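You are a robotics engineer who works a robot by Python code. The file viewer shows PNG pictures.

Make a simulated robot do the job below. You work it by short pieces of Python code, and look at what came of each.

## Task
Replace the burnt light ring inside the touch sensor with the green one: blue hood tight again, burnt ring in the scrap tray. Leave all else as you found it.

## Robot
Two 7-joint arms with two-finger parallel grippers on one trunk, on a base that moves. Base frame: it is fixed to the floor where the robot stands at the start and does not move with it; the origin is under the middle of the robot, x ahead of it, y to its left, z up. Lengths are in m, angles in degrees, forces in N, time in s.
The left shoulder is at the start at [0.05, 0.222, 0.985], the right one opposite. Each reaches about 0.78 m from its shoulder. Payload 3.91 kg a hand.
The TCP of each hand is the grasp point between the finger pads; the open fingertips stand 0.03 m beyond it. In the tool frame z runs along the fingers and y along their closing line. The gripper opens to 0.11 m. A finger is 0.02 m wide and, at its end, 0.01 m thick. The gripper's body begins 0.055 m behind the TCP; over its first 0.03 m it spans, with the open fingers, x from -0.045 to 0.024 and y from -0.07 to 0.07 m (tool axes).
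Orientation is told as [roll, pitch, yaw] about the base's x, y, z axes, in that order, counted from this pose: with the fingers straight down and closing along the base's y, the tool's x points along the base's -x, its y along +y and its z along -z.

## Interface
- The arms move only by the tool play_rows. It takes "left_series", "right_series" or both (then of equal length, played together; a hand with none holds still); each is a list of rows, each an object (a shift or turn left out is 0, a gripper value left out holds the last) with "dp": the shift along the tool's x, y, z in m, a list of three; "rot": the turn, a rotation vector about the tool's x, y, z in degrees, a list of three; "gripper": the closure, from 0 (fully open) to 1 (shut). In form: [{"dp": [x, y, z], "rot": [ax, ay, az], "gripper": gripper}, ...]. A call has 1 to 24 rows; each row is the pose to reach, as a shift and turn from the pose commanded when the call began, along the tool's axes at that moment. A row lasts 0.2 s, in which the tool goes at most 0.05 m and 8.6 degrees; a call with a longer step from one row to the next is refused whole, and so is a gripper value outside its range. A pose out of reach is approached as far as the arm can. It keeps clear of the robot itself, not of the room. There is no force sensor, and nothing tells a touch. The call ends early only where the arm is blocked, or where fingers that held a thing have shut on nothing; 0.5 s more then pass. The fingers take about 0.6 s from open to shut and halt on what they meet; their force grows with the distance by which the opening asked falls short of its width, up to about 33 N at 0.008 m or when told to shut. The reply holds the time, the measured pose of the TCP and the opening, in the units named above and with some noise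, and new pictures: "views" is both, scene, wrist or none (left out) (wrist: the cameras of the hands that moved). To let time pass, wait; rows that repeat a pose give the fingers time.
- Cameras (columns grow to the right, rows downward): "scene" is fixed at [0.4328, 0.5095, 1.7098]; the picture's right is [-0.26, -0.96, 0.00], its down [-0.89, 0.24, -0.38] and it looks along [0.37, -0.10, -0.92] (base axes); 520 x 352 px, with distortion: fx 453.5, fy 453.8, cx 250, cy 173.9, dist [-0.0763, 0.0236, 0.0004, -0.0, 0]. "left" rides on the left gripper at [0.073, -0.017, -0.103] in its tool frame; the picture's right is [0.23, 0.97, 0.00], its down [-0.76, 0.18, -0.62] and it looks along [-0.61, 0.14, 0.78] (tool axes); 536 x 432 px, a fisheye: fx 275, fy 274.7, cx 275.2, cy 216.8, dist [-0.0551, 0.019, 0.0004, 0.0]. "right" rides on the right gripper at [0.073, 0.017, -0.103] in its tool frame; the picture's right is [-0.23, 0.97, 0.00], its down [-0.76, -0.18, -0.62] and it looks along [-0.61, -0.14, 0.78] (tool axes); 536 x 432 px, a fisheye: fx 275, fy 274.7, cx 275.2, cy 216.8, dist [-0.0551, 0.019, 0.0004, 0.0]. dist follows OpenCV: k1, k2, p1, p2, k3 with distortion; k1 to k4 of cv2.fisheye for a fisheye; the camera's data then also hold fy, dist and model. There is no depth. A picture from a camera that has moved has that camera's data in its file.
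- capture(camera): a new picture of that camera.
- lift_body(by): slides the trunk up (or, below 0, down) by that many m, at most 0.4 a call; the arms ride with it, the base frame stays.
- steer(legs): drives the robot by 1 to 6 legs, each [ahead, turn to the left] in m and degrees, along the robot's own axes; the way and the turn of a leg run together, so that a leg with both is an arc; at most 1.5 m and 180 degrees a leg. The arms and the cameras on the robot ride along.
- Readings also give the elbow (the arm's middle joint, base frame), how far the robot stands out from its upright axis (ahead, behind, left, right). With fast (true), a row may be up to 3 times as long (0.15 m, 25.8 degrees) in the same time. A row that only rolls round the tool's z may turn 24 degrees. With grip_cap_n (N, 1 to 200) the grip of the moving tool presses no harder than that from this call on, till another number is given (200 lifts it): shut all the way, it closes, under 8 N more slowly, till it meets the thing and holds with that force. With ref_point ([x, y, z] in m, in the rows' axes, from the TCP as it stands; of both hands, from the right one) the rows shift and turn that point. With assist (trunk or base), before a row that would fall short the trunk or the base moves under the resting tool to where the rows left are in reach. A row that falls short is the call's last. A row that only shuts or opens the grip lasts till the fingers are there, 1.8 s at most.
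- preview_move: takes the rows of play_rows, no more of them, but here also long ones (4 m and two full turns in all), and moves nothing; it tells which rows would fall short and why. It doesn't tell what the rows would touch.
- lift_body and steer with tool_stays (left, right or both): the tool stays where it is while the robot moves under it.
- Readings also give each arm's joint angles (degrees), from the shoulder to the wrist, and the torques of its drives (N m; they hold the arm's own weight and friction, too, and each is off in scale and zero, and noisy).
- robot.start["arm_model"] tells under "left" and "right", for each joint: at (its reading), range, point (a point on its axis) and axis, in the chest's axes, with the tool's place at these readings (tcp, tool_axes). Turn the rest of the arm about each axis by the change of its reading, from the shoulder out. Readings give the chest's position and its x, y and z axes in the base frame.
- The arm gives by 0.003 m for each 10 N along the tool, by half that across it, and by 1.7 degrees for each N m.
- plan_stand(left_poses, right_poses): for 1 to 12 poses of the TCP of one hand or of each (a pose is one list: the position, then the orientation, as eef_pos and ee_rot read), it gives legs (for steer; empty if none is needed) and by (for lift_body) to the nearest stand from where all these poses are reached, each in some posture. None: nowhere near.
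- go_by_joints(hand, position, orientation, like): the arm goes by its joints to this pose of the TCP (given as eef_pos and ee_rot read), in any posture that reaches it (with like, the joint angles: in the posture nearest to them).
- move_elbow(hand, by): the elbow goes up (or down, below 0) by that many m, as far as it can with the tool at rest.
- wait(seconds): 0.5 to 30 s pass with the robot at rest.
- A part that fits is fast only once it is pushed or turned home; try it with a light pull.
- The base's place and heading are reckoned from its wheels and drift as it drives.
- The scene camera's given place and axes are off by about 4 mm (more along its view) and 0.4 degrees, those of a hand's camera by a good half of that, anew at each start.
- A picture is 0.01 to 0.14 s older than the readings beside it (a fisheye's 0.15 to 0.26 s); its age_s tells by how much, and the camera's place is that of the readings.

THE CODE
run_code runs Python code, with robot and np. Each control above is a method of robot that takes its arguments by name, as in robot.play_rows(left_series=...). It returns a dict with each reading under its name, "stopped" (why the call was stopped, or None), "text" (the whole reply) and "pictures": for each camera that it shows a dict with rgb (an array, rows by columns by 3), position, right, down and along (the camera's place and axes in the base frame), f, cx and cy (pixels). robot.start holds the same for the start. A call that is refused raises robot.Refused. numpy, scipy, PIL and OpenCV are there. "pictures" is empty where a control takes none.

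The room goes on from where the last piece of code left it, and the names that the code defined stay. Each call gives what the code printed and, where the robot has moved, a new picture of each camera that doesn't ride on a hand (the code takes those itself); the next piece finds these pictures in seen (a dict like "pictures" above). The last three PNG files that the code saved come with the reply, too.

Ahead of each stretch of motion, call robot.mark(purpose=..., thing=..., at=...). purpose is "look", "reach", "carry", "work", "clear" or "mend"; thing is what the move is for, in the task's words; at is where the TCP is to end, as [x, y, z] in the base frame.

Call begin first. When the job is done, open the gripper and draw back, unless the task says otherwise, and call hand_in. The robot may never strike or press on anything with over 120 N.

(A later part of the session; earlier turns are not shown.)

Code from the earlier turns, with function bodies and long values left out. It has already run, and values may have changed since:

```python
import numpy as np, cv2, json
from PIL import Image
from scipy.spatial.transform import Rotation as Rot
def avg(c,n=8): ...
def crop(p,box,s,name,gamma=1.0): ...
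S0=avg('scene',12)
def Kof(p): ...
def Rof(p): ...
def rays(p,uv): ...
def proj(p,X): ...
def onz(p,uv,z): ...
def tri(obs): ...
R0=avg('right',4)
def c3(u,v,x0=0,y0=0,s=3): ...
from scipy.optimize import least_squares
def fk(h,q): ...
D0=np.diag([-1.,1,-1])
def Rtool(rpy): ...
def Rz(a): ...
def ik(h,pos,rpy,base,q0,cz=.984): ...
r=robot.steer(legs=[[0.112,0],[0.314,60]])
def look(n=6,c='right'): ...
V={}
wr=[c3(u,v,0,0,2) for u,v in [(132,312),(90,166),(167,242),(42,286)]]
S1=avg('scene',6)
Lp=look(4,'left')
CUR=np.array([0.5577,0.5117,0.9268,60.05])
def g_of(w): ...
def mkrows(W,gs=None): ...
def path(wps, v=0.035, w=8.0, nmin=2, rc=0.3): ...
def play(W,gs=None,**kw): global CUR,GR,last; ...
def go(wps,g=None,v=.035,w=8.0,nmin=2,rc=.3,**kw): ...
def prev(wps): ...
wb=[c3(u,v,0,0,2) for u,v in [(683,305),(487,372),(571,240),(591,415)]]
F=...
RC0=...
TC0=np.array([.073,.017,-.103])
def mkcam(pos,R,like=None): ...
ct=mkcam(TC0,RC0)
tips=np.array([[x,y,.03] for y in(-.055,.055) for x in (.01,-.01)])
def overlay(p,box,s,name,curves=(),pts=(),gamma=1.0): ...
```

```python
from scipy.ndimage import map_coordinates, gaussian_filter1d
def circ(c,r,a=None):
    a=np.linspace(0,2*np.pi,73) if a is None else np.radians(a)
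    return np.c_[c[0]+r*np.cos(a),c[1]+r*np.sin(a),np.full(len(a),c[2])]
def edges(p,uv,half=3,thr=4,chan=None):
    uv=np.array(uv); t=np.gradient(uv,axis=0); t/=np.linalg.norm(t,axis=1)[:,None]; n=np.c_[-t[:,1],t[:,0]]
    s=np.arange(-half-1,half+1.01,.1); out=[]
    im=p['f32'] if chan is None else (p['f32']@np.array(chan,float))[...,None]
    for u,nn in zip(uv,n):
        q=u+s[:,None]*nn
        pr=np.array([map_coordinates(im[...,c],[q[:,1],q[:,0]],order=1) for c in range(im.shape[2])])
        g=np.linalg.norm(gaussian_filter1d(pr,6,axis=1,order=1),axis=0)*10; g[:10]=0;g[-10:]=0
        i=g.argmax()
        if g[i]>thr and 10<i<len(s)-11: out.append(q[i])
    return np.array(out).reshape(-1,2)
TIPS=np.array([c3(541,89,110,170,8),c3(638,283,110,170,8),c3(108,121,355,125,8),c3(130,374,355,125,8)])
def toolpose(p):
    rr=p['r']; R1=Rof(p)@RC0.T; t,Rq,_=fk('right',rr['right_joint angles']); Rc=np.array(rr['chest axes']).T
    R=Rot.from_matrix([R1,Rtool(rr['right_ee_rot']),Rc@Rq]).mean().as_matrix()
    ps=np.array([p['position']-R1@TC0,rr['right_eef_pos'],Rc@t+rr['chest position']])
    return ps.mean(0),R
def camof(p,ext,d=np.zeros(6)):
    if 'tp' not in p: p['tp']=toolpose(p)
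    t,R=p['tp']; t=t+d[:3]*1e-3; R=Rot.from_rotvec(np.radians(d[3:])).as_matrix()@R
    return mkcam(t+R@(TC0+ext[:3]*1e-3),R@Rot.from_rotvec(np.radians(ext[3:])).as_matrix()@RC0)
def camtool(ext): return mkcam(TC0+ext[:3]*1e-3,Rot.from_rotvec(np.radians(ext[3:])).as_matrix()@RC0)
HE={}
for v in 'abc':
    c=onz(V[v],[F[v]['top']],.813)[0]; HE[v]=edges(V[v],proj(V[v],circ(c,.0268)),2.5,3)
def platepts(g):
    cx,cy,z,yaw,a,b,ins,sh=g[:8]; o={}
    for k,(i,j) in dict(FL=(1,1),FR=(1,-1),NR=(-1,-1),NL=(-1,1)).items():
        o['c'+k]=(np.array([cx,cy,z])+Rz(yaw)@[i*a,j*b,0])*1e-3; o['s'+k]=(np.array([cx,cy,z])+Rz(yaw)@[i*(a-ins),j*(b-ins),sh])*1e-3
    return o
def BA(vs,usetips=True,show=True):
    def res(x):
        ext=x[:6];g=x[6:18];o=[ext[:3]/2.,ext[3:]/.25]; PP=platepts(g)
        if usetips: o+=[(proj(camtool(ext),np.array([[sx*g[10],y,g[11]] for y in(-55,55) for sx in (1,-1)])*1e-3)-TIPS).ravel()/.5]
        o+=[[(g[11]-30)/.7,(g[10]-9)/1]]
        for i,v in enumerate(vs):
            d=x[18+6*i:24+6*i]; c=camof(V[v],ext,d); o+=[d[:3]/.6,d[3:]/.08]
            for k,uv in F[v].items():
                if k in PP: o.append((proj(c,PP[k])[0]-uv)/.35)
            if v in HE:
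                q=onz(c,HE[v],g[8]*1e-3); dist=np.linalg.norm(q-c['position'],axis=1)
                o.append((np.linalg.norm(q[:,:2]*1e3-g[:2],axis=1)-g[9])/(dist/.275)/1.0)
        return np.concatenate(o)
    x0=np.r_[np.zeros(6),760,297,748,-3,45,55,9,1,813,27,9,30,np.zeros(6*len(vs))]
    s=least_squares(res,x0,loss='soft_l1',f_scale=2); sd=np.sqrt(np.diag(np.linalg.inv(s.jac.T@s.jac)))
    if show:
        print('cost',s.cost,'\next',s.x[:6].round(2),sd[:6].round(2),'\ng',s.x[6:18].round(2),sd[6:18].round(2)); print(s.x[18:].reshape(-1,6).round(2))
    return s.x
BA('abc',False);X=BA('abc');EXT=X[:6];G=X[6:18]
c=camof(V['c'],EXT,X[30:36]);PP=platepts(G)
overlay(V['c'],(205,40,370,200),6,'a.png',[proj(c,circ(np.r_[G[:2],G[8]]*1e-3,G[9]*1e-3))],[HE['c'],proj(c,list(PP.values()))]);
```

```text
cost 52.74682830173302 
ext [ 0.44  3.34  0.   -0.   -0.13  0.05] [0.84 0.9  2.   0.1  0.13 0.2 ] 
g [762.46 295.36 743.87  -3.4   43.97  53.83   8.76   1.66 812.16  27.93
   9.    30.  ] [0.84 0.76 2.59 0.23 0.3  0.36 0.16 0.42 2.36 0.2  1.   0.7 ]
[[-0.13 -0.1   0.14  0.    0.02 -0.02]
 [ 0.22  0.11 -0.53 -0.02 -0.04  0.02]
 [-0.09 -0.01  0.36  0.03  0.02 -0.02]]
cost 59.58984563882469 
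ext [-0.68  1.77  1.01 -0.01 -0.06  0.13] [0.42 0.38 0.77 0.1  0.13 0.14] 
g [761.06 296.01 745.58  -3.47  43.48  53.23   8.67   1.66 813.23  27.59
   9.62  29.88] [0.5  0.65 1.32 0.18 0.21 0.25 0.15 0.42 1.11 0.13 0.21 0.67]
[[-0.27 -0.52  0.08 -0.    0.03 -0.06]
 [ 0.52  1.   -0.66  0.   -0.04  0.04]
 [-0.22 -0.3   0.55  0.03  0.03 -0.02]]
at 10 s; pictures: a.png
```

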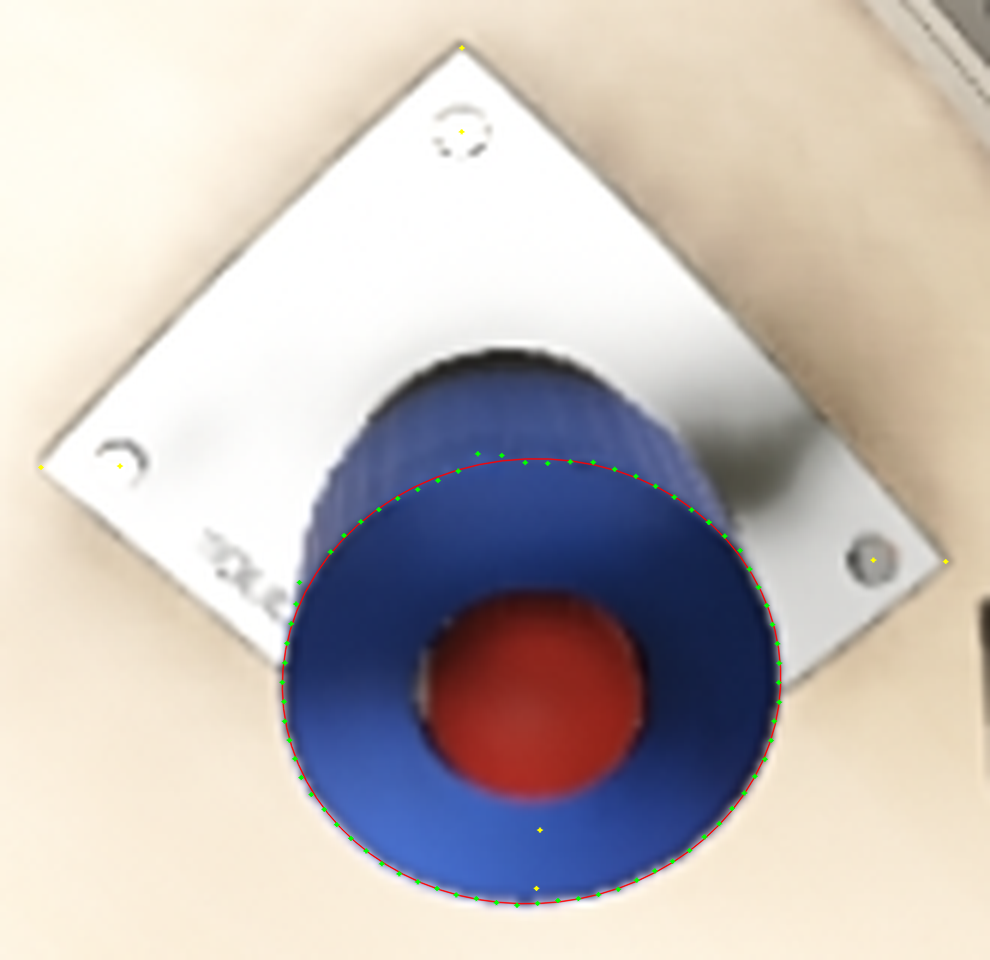

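```python
def snap(k,n=6):
    V[k]=look(n);V[k]['r']=last; return V[k]
go([[.7618,.2943,.845,-185]],g=g_of(.09))
p=snap('d'); c=camof(p,EXT)
overlay(p,(170,40,400,270),5,'a.png',[proj(c,circ(np.r_[G[:2],G[8]]*1e-3,G[9]*1e-3))],[proj(c,list(PP.values()))]);
print({k:proj(c,v)[0].round(1) for k,v in PP.items()})
```

```text
cmd [   0.7618    0.2943    0.845  -185.    ] meas [0.7607, 0.2951, 0.8456] [0.0, -0.1, 174.9] d [-1.1  0.8  0.6] w 0.0889 
  q [109.2, 73.0, -99.4, 132.1, -79.8, 92.8, 124.0] tq [5.69, -2.62, 3.88, -1.63, 0.04, 0.13, -0.26] chest [0.3744, 0.1543, 0.9839] t 12.5
{'cFL': array([189.6, 100.5]), 'sFL': array([203. , 107.3]), 'cFR': array([328.1,  63.2]), 'sFR': array([319.4,  76.5]), 'cNR': array([346.7, 164.3]), 'sNR': array([335.8, 158.2]), 'cNL': array([226.7, 190.8]), 'sNL': array([232.3, 181.5])}
at 13 s; pictures: scene, a.png
```

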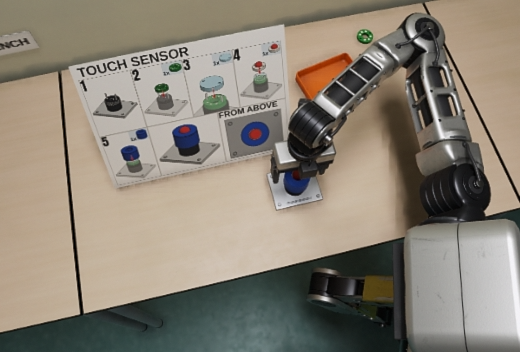

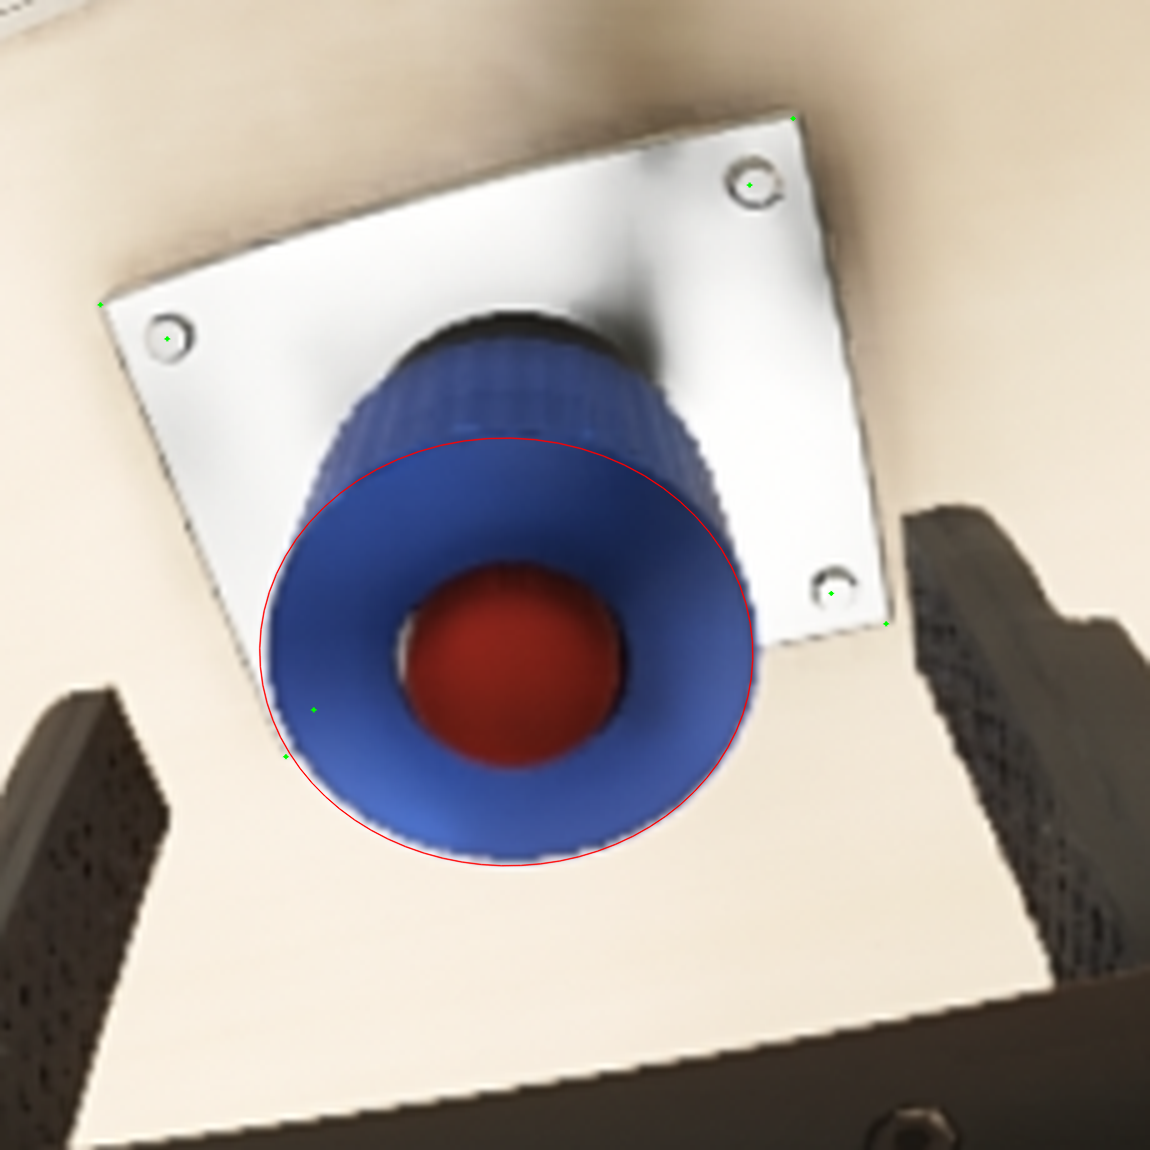

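```python
F['d']={k:c3(*v,170,40,5) for k,v in dict(sFL=(168,338),sFR=(755,183),sNR=(834,590),cFL=(102,305),cFR=(799,117),cNR=(891,621)).items()}
HE['d']=edges(p,proj(c,circ(np.r_[G[:2],G[8]]*1e-3,G[9]*1e-3)),3,3)
BA('abcd',False);X=BA('abcd');EXT=X[:6];G=X[6:18];PP=platepts(G)
for i,v in enumerate('abcd'): print(v,((V[v]['tp'][0]-(V[v]['cmd'][:3] if V[v]['cmd'] is not None else [0.5577,0.5117,0.9268]))*1e3+X[18+6*i:21+6*i]).round(2))
ca=camof(V['a'],EXT,X[18:24]);cb=camof(V['b'],EXT,X[24:30])
C=G[:2]*1e-3
overlay(V['a'],(0,65,110,175),9,'a.png',[proj(ca,circ(np.r_[C,z],r_)) for z,r_ in [(G[8]*1e-3,G[9]*1e-3),(.773,G[9]*1e-3),(G[2]*1e-3,.0235)]],[proj(ca,[PP[k]-[0,0,.005] for k in ['cNL','cNR']])]);
overlay(V['b'],(225,100,360,235),7,'b.png',[proj(cb,circ(np.r_[C,z],r_)) for z,r_ in [(G[8]*1e-3,G[9]*1e-3),(.773,G[9]*1e-3),(G[2]*1e-3,.0235)]]);
```

```text
cost 67.24356755918946 
ext [ 0.08  2.49  0.01 -0.03 -0.11  0.19] [0.78 0.65 2.   0.08 0.12 0.19] 
g [761.51 295.18 745.06  -3.51  43.73  53.76   8.74   1.56 812.82  27.83
   9.    30.  ] [0.51 0.52 2.28 0.2  0.22 0.26 0.12 0.36 2.16 0.15 1.   0.7 ]
[[-0.25 -0.2   0.05 -0.    0.02 -0.03]
 [ 0.24  0.35 -0.57 -0.03 -0.04  0.04]
 [-0.26 -0.63  0.56  0.02  0.04 -0.02]
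 [ 0.26  0.45 -0.05 -0.02 -0.04 -0.01]]
cost 73.10417465168143 
ext [-0.71  1.75  1.01 -0.03 -0.05  0.16] [0.4  0.35 0.77 0.08 0.11 0.13] 
g [761.1  295.6  745.22  -3.48  43.5   53.47   8.7    1.56 812.72  27.66
   9.63  29.88] [0.38 0.44 1.08 0.16 0.17 0.19 0.12 0.36 0.94 0.11 0.21 0.67]
[[-0.36 -0.55  0.   -0.    0.03 -0.06]
 [ 0.43  0.89 -0.68 -0.01 -0.04  0.05]
 [-0.06 -0.51  0.53  0.01  0.04 -0.02]
 [ 0.    0.26  0.1  -0.02 -0.03 -0.01]]
a [-0.69  0.3  -0.42]
b [-0.4   1.65 -0.08]
c [ 0.07  1.84 -0.02]
d [-0.27  0.85 -0.51]
at 13 s; pictures: a.png, b.png
```

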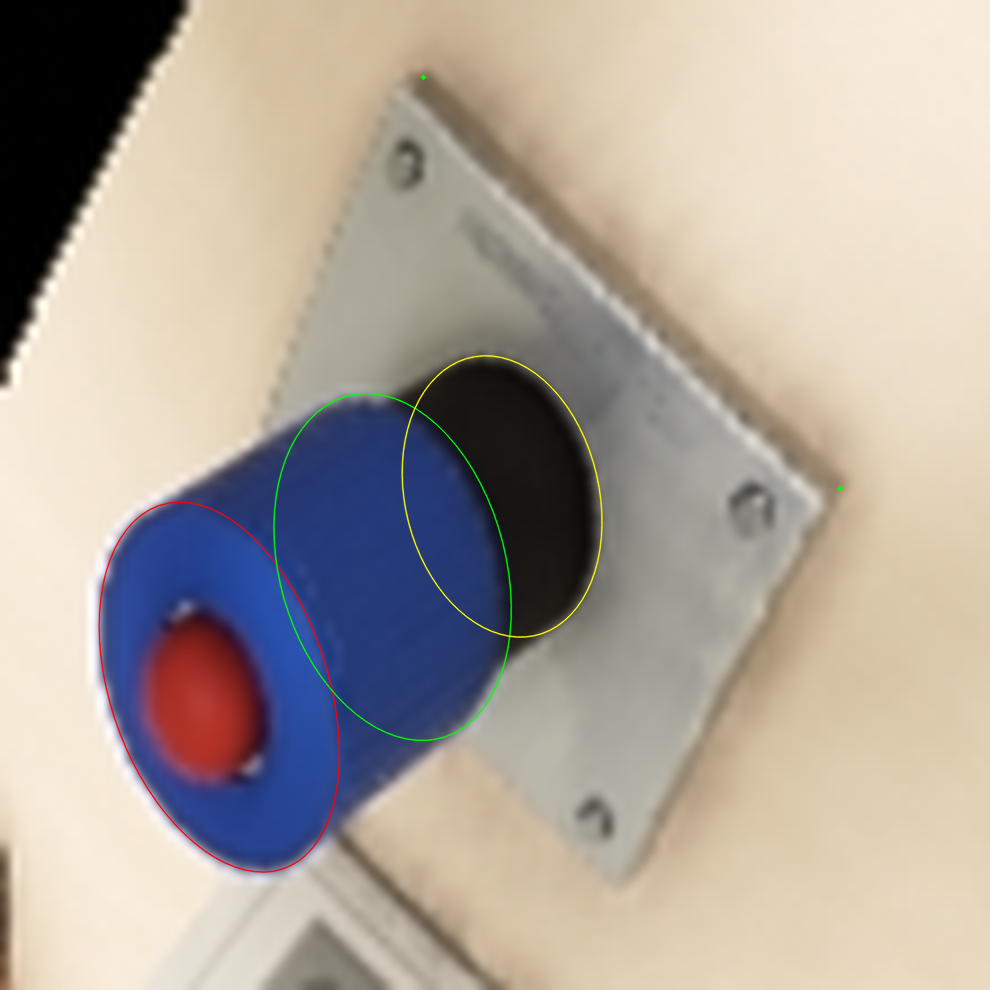

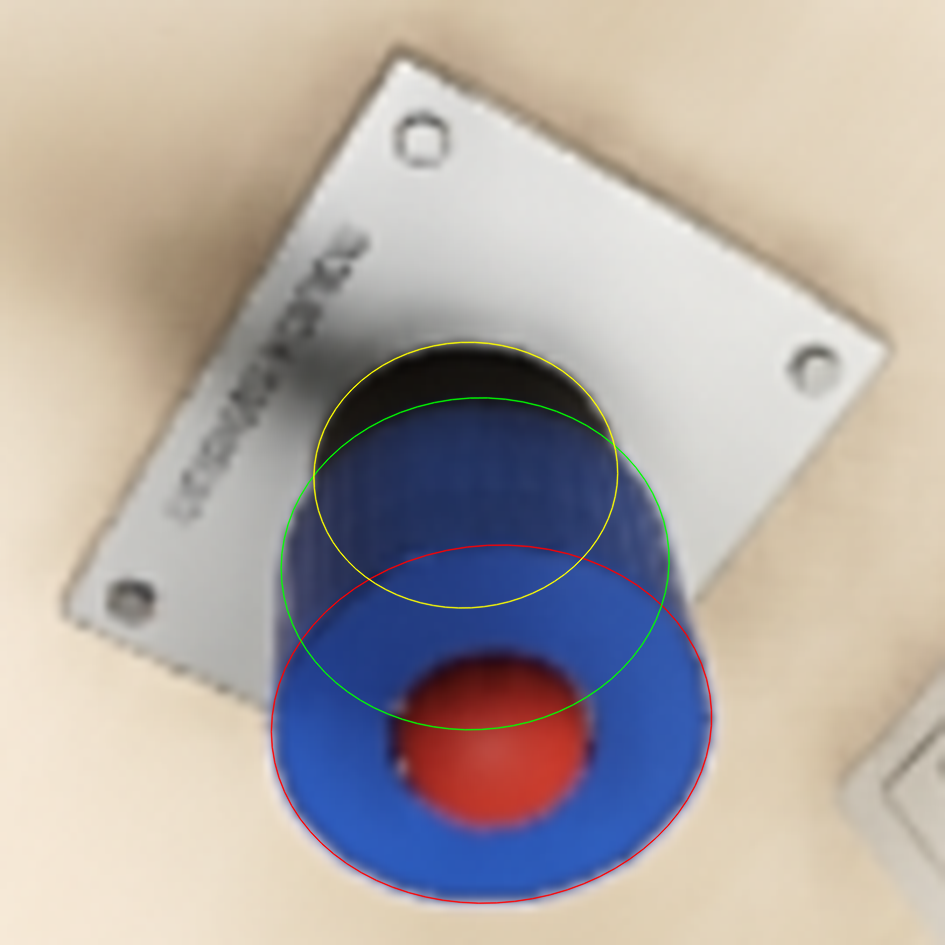

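```python
ZT=.740; AX=np.array([.7614,.2944])
go([[*AX,.812,-220]],g=g_of(.072))
snap('e')
play([CUR],[1.0])
p=snap('f')
def seg(a,b,n=30,m=.06): 
    t=np.linspace(m,1-m,n)[:,None]; return a*(1-t)+b*t
for k,n in [('e','a.png'),('f','b.png')]:
    c=camof(V[k],EXT)
    overlay(V[k],(160,40,410,290),4,n,[proj(c,circ(np.r_[G[:2],G[8]]*1e-3,G[9]*1e-3))],[proj(c,list(PP.values()))]);
```

```text
cmd [   0.7614    0.2944    0.812  -220.    ] meas [0.7618, 0.2948, 0.8112] [0.0, -0.1, 139.7] d [ 0.4  0.4 -0.8] w 0.0718 
  q [107.3, 73.2, -104.8, 133.2, -85.2, 87.8, 159.5] tq [4.81, -3.51, 3.34, -1.28, 0.01, -0.04, -0.35] chest [0.3744, 0.1532, 0.9837] t 14.2
cmd [   0.7614    0.2944    0.812  -220.    ] meas [0.7621, 0.2953, 0.8111] [-0.1, -0.1, 139.7] d [ 0.7  0.9 -0.9] w 0.0552 
  q [107.2, 73.2, -104.8, 133.0, -85.3, 87.8, 159.4] tq [4.94, -2.86, 4.1, -0.98, 0.22, 0.08, -0.25] chest [0.3743, 0.1532, 0.9837] t 15.1
at 15 s; pictures: scene, a.png, b.png
```

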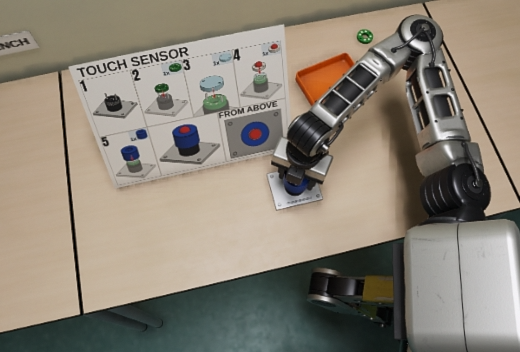

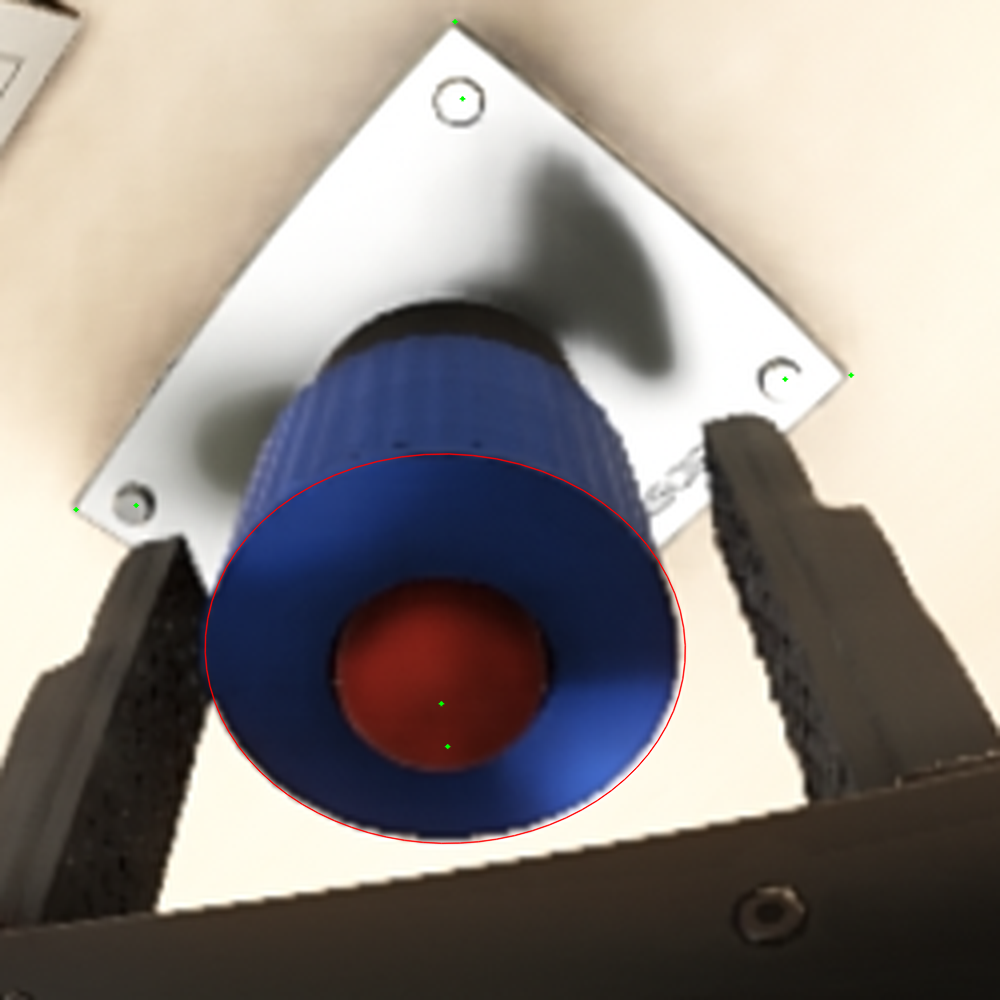

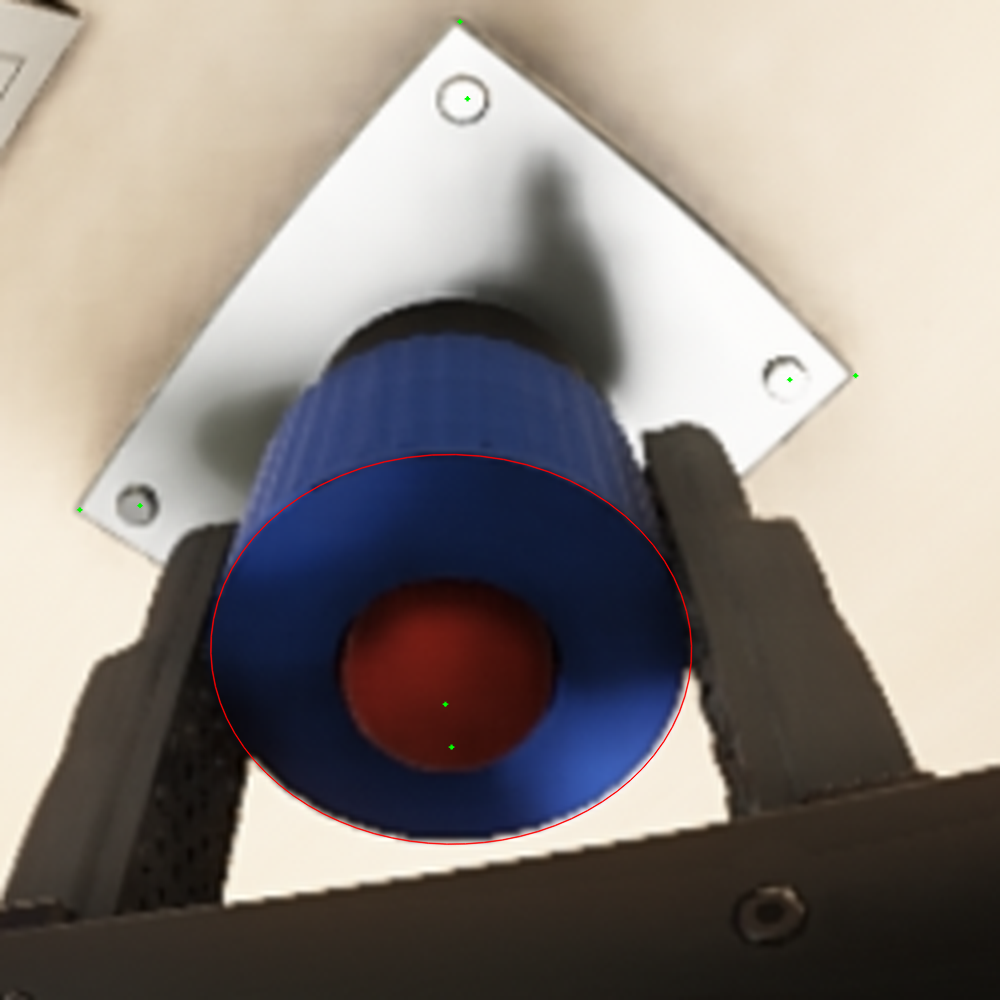

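```python
F['e']={k:c3(*v,160,40,4) for k,v in dict(sFL=(133,504),sFR=(459,101),sNR=(781,379),cFL=(76,508),cFR=(454,24),cNR=(846,374)).items()}
F['f']={k:c3(*v,160,40,4) for k,v in dict(sFL=(138,505),sFR=(463,99),sNR=(786,378),cFL=(81,509),cFR=(458,22),cNR=(850,373)).items()}
robot.mark(purpose='work',thing='unscrew the blue hood',at=[*AX,.815])
go([[*AX,.813,-130]])
p=snap('g');c=camof(p,EXT)
overlay(p,(160,40,410,290),4,'a.png',[proj(c,circ(np.r_[G[:2],G[8]]*1e-3,G[9]*1e-3))],[proj(c,list(PP.values()))]);
```

```text
cmd [   0.7614    0.2944    0.813  -130.    ] meas [0.7622, 0.2951, 0.8116] [-0.1, -0.1, -130.2] d [ 0.8  0.7 -1.4] w 0.0552 
  q [108.3, 73.1, -105.7, 132.9, -84.8, 87.8, 69.2] tq [5.58, -3.27, 4.38, -1.06, 0.03, 0.0, -0.33] chest [0.3743, 0.153, 0.9835] t 18.2
at 18 s; pictures: scene, a.png
```

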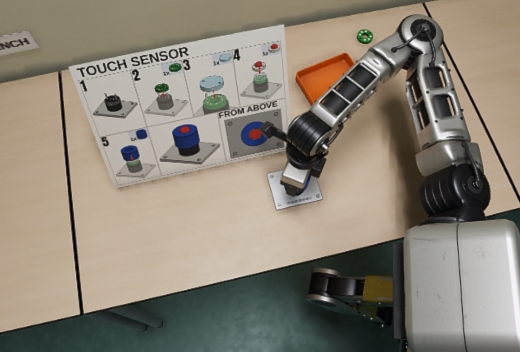

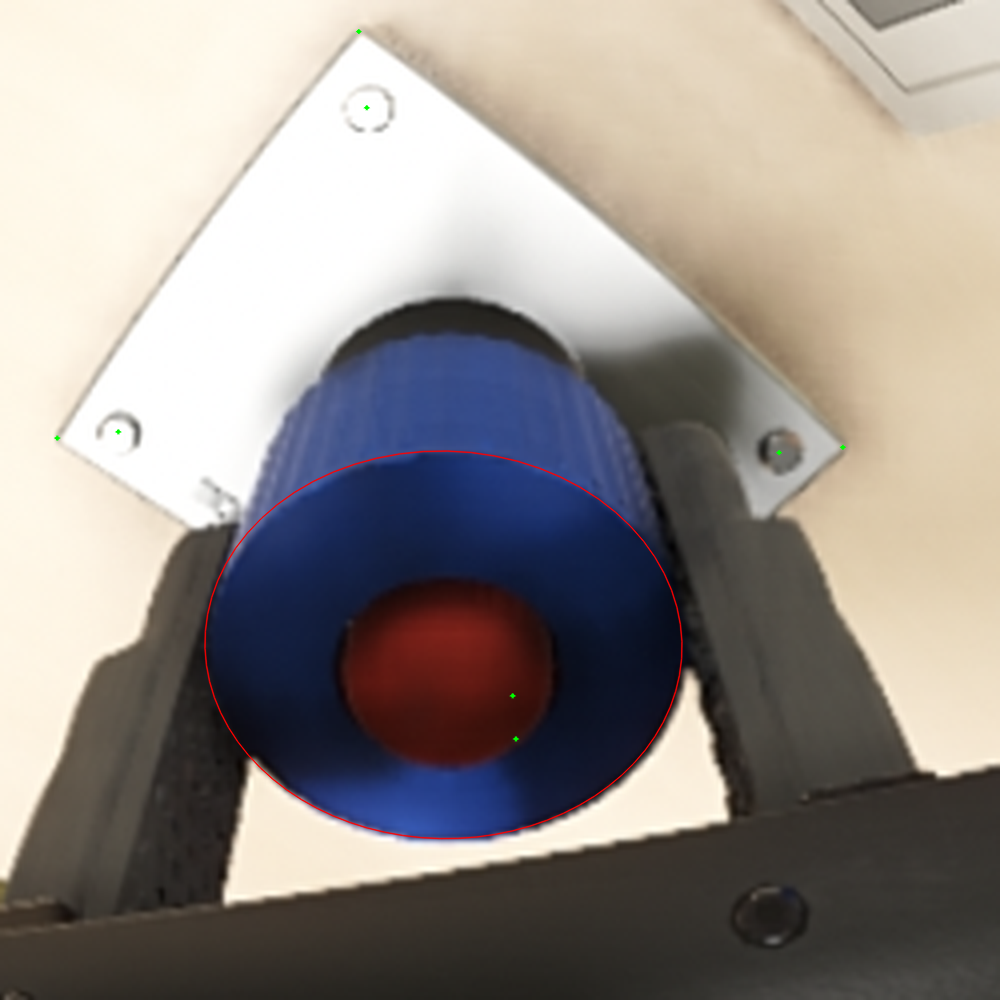

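```python
F['g']={k:c3(*v,160,40,4) for k,v in dict(sFL=(369,109),sFR=(780,452),sNL=(119,433),cFL=(360,33),cFR=(843,447),cNL=(58,438)).items()}
def vedge(p,v0,u0=272,hw=5,half=6,chan=None):
    e=edges(p,np.c_[np.arange(u0-hw,u0+hw+1),np.full(2*hw+1,v0)].astype(float),half,1,chan); return e[:,1].mean().round(2) if len(e) else None
def hoodinfo(p): print('post foot',vedge(p,113),'hood rim',vedge(p,123,half=3,chan=[-1,0,1]),'dome',vedge(p,230,chan=[1,0,-1]),'hood far',vedge(p,249))
for k in 'fg': hoodinfo(V[k])
go([[*AX,.8142,-10]]);hoodinfo(snap('h'))
go([[*AX,.8160,105]]);hoodinfo(snap('i'))
for k,n in [('h','a.png'),('i','b.png')]:
    c=camof(V[k],EXT)
    overlay(V[k],(160,40,410,290),4,n,[],[proj(c,list(PP.values()))]);
ct=camtool(EXT); print(proj(ct,[[.0228,0,.066],[.0228,0,.067],[-.009,0,-.006],[-.009,0,-.005]]))
```

```text
post foot 114.21 hood rim 123.14 dome 232.25 hood far 249.6
post foot 114.03 hood rim 123.15 dome 231.31 hood far 249.64
cmd [  0.7614   0.2944   0.8142 -10.    ] meas [0.7615, 0.2949, 0.8128] [-0.1, -0.2, -10.1] d [ 0.1  0.5 -1.4] w 0.0552 
  q [105.1, 73.1, -102.1, 133.0, -85.3, 88.9, -50.5] tq [6.05, -3.3, 3.93, -0.75, 0.35, -0.4, -0.3] chest [0.3744, 0.154, 0.9852] t 21.9
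post foot 113.95 hood rim 123.1 dome 230.83 hood far 249.63
cmd [  0.7614   0.2944   0.816  105.    ] meas [0.7616, 0.2963, 0.8138] [0.0, -0.1, 104.9] d [ 0.2  1.9 -2.2] w 0.0552 
  q [105.2, 73.3, -102.0, 133.1, -85.1, 88.9, -165.6] tq [6.19, -2.35, 5.2, -1.62, 0.1, 0.33, -0.38] chest [0.3744, 0.1542, 0.9847] t 25.5
post foot 113.14 hood rim 123.13 dome 229.74 hood far 249.6
[[264.3624 115.8156]
 [264.4197 115.3621]
 [276.1775 228.3905]
 [276.1723 226.9825]]
at 25 s; pictures: scene, a.png, b.png
```

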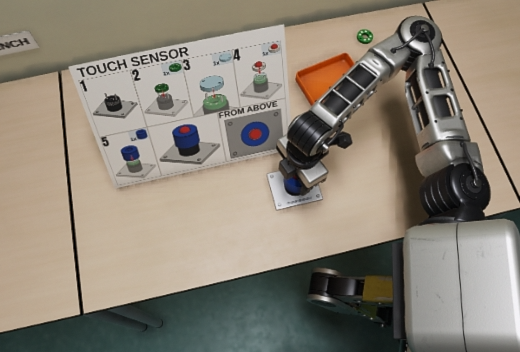

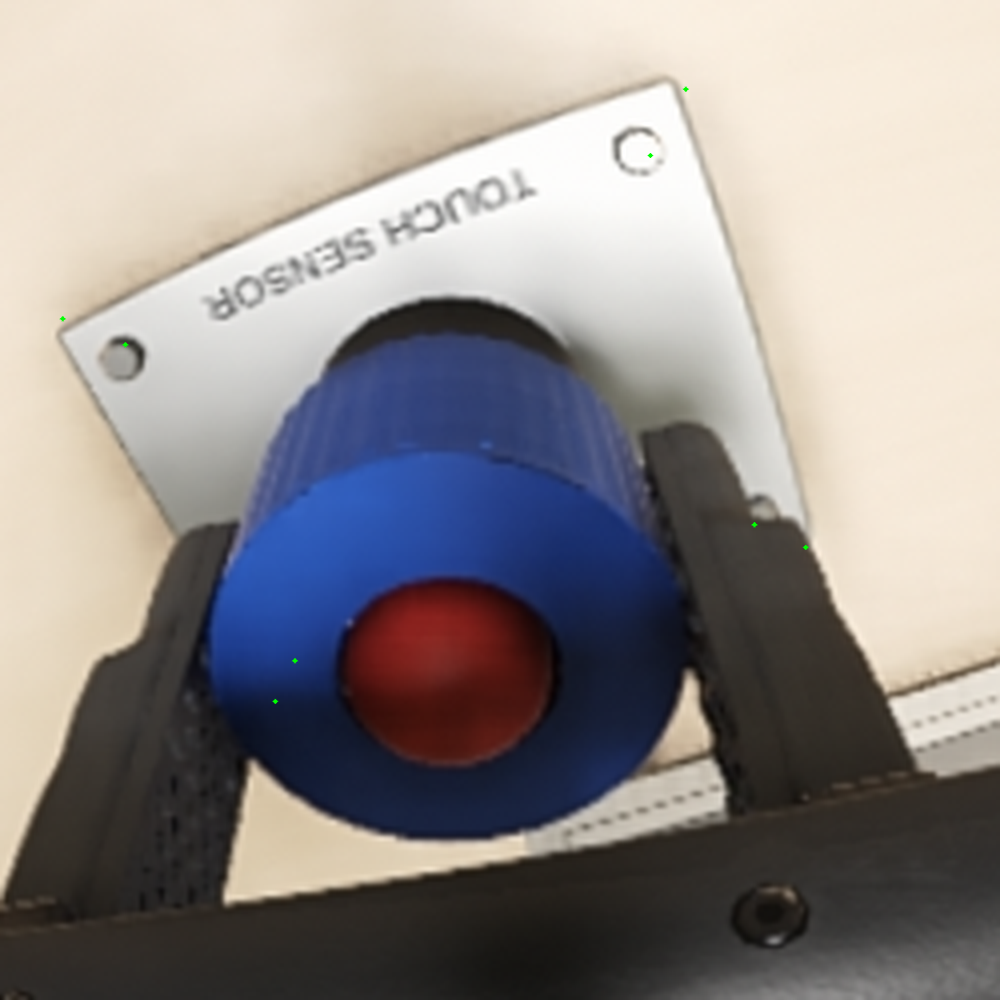

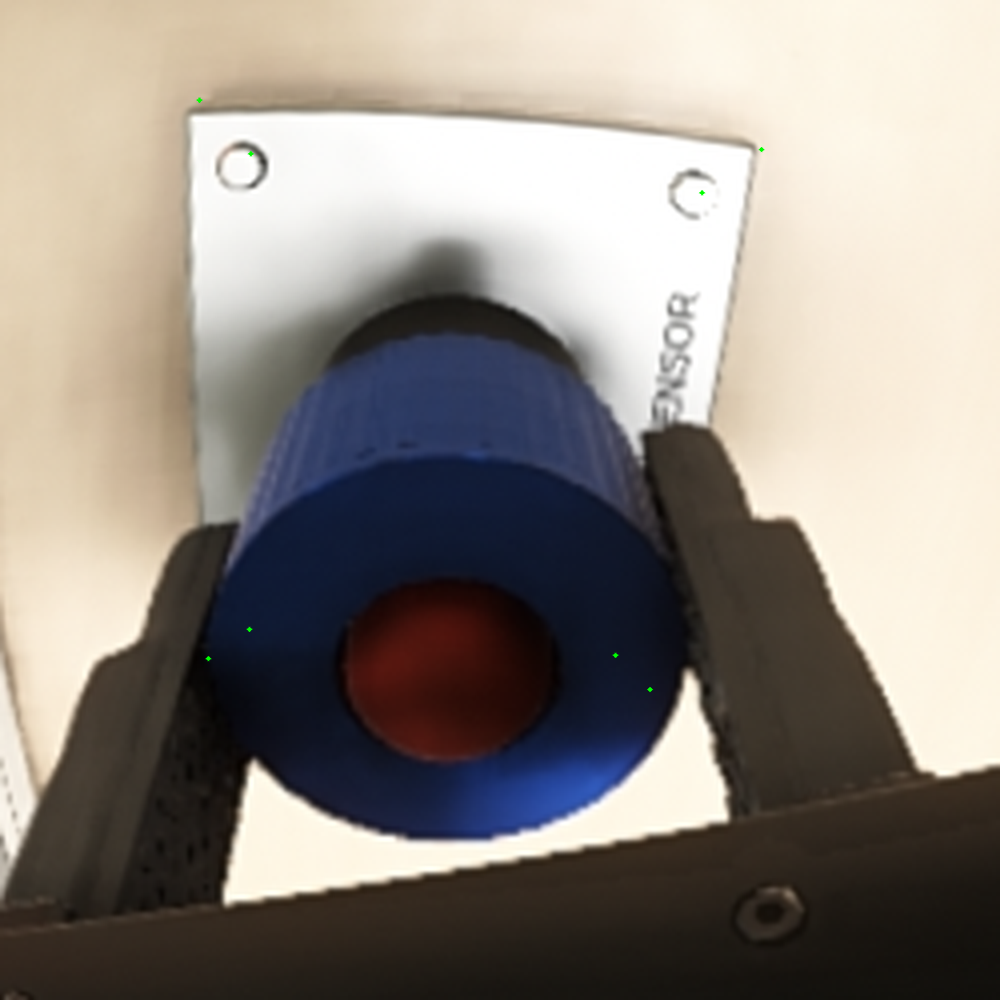

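```python
S2=avg('scene',12)
a=crop(S0,(255,160,335,220),10,'a.png');b=crop(S2,(255,160,335,220),10,'a.png')
Image.fromarray(np.hstack([np.array(a),np.array(b)])).save('a.png')
crop(V['i'],(0,0,536,432),2,'b.png')
```

```text
at 25 s; pictures: a.png, b.png
```

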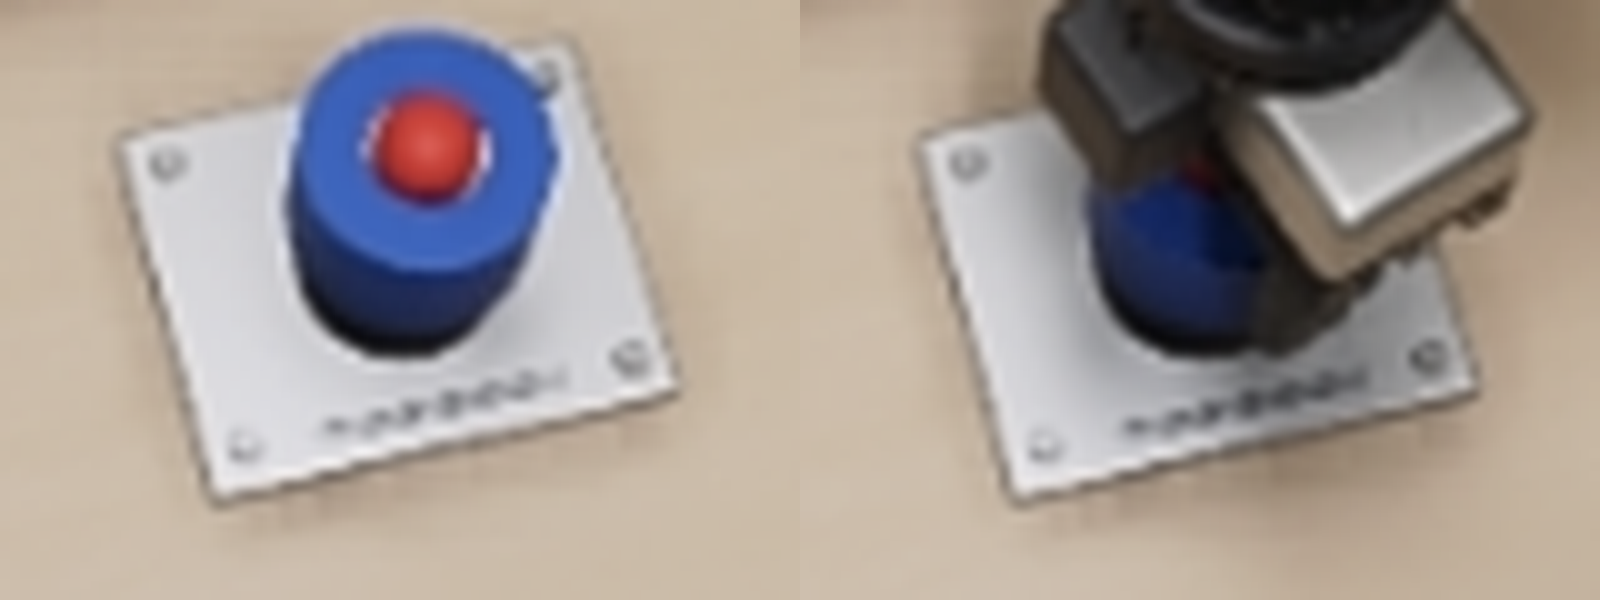

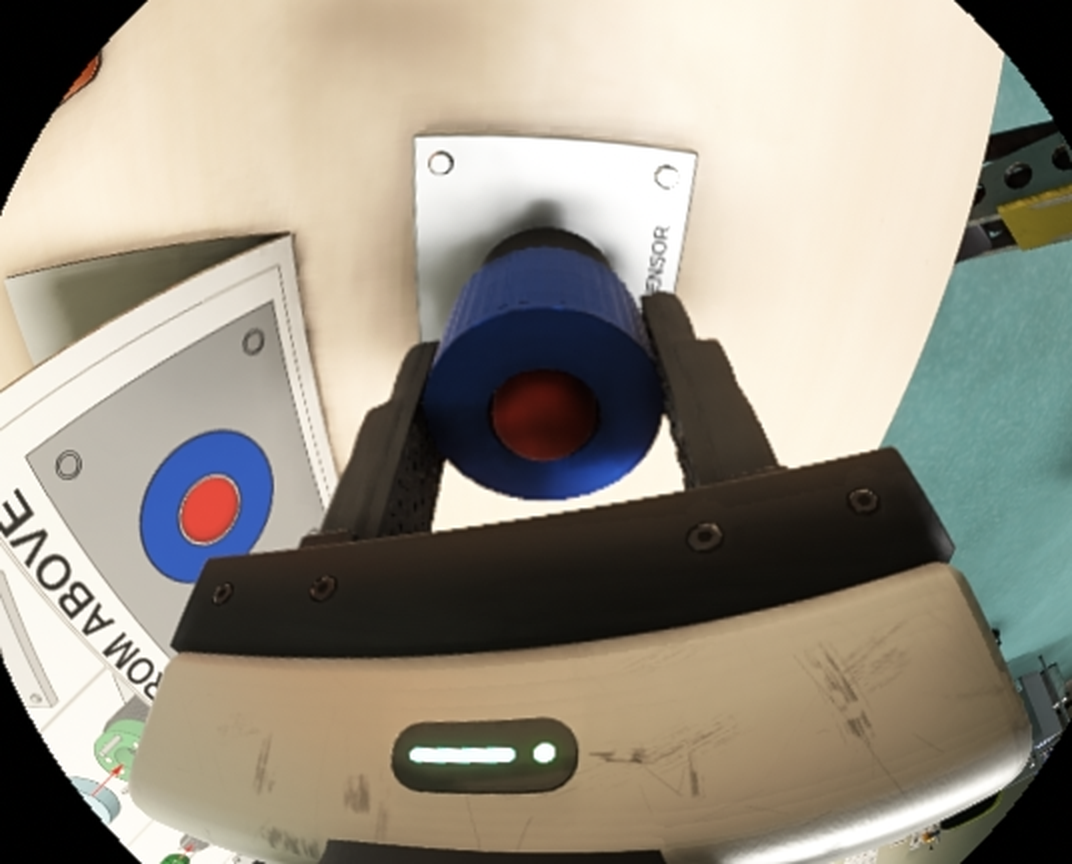

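```python
p=snap('i2');print(p['age_s'],V['i']['age_s'],V['g']['age_s'],p['position'],V['i']['position'],p['right'],V['i']['right'])
hoodinfo(p)
overlay(p,(160,40,410,290),4,'a.png',[],[proj(camof(p,EXT),list(PP.values()))]);
Lp2=look(4,'left')
Image.fromarray(np.hstack([Lp['rgb'],Lp2['rgb'],np.abs(Lp['f32']-Lp2['f32']).astype(np.uint8)])).save('b.png')
Image.fromarray(np.hstack([S1['rgb'],S2['rgb'],np.abs(S1['rgb']*1.-S2['rgb']).astype(np.uint8)])).save('c.png')
```

```text
0.188 0.188 0.173 [0.7632 0.2219 0.9157] [0.7632 0.2219 0.9157] [-0.9996 -0.0293  0.0005] [-0.9996 -0.0293  0.0005]
post foot 113.14 hood rim 123.15 dome 229.74 hood far 249.6
at 25 s; pictures: a.png, b.png, c.png
```

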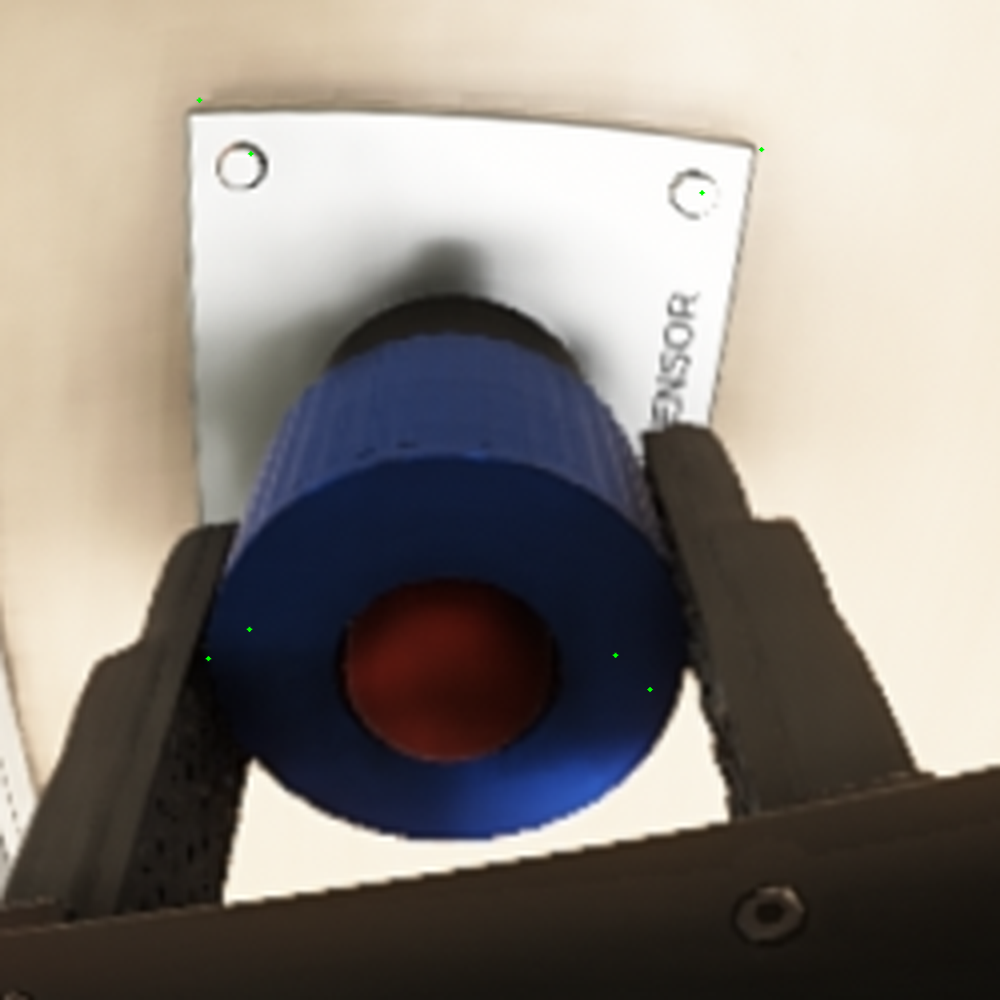

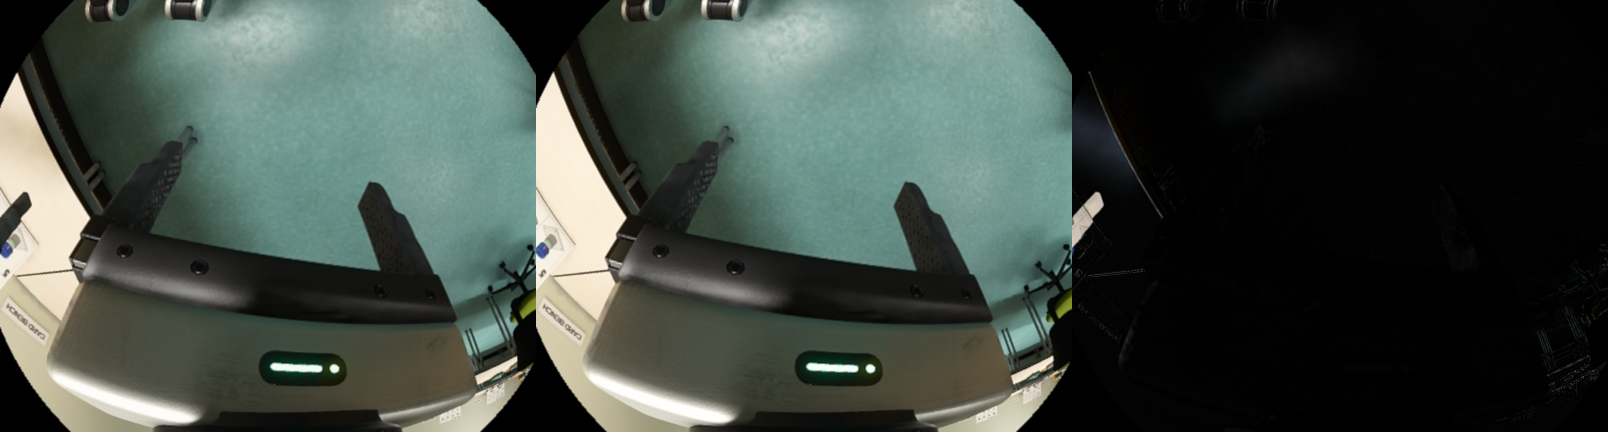

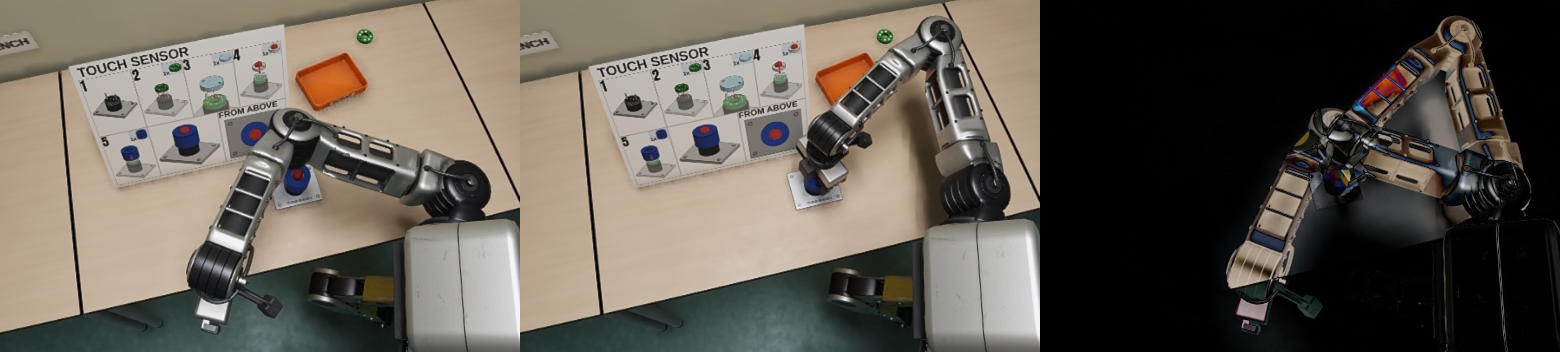

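```python
def still(k,n=6):
    global last
    prevr=last; last=robot.wait(seconds=0.5); p=snap(k,n); p['r0']=prevr
    print('still',last['right_eef_pos'],last['right_ee_rot'],last['right_grip_width'],last['right_joint torques']); return p
p=still('i');hoodinfo(p)
overlay(p,(160,40,410,290),4,'a.png',[],[proj(camof(p,EXT),list(PP.values()))]);
```

```text
still [0.7616, 0.2963, 0.8138] [0.0, -0.1, 104.9] 0.0552 [6.91, -2.51, 5.28, -1.84, -0.02, 0.31, -0.23]
post foot 113.07 hood rim 123.12 dome 229.74 hood far 249.6
at 26 s; pictures: scene, a.png
```

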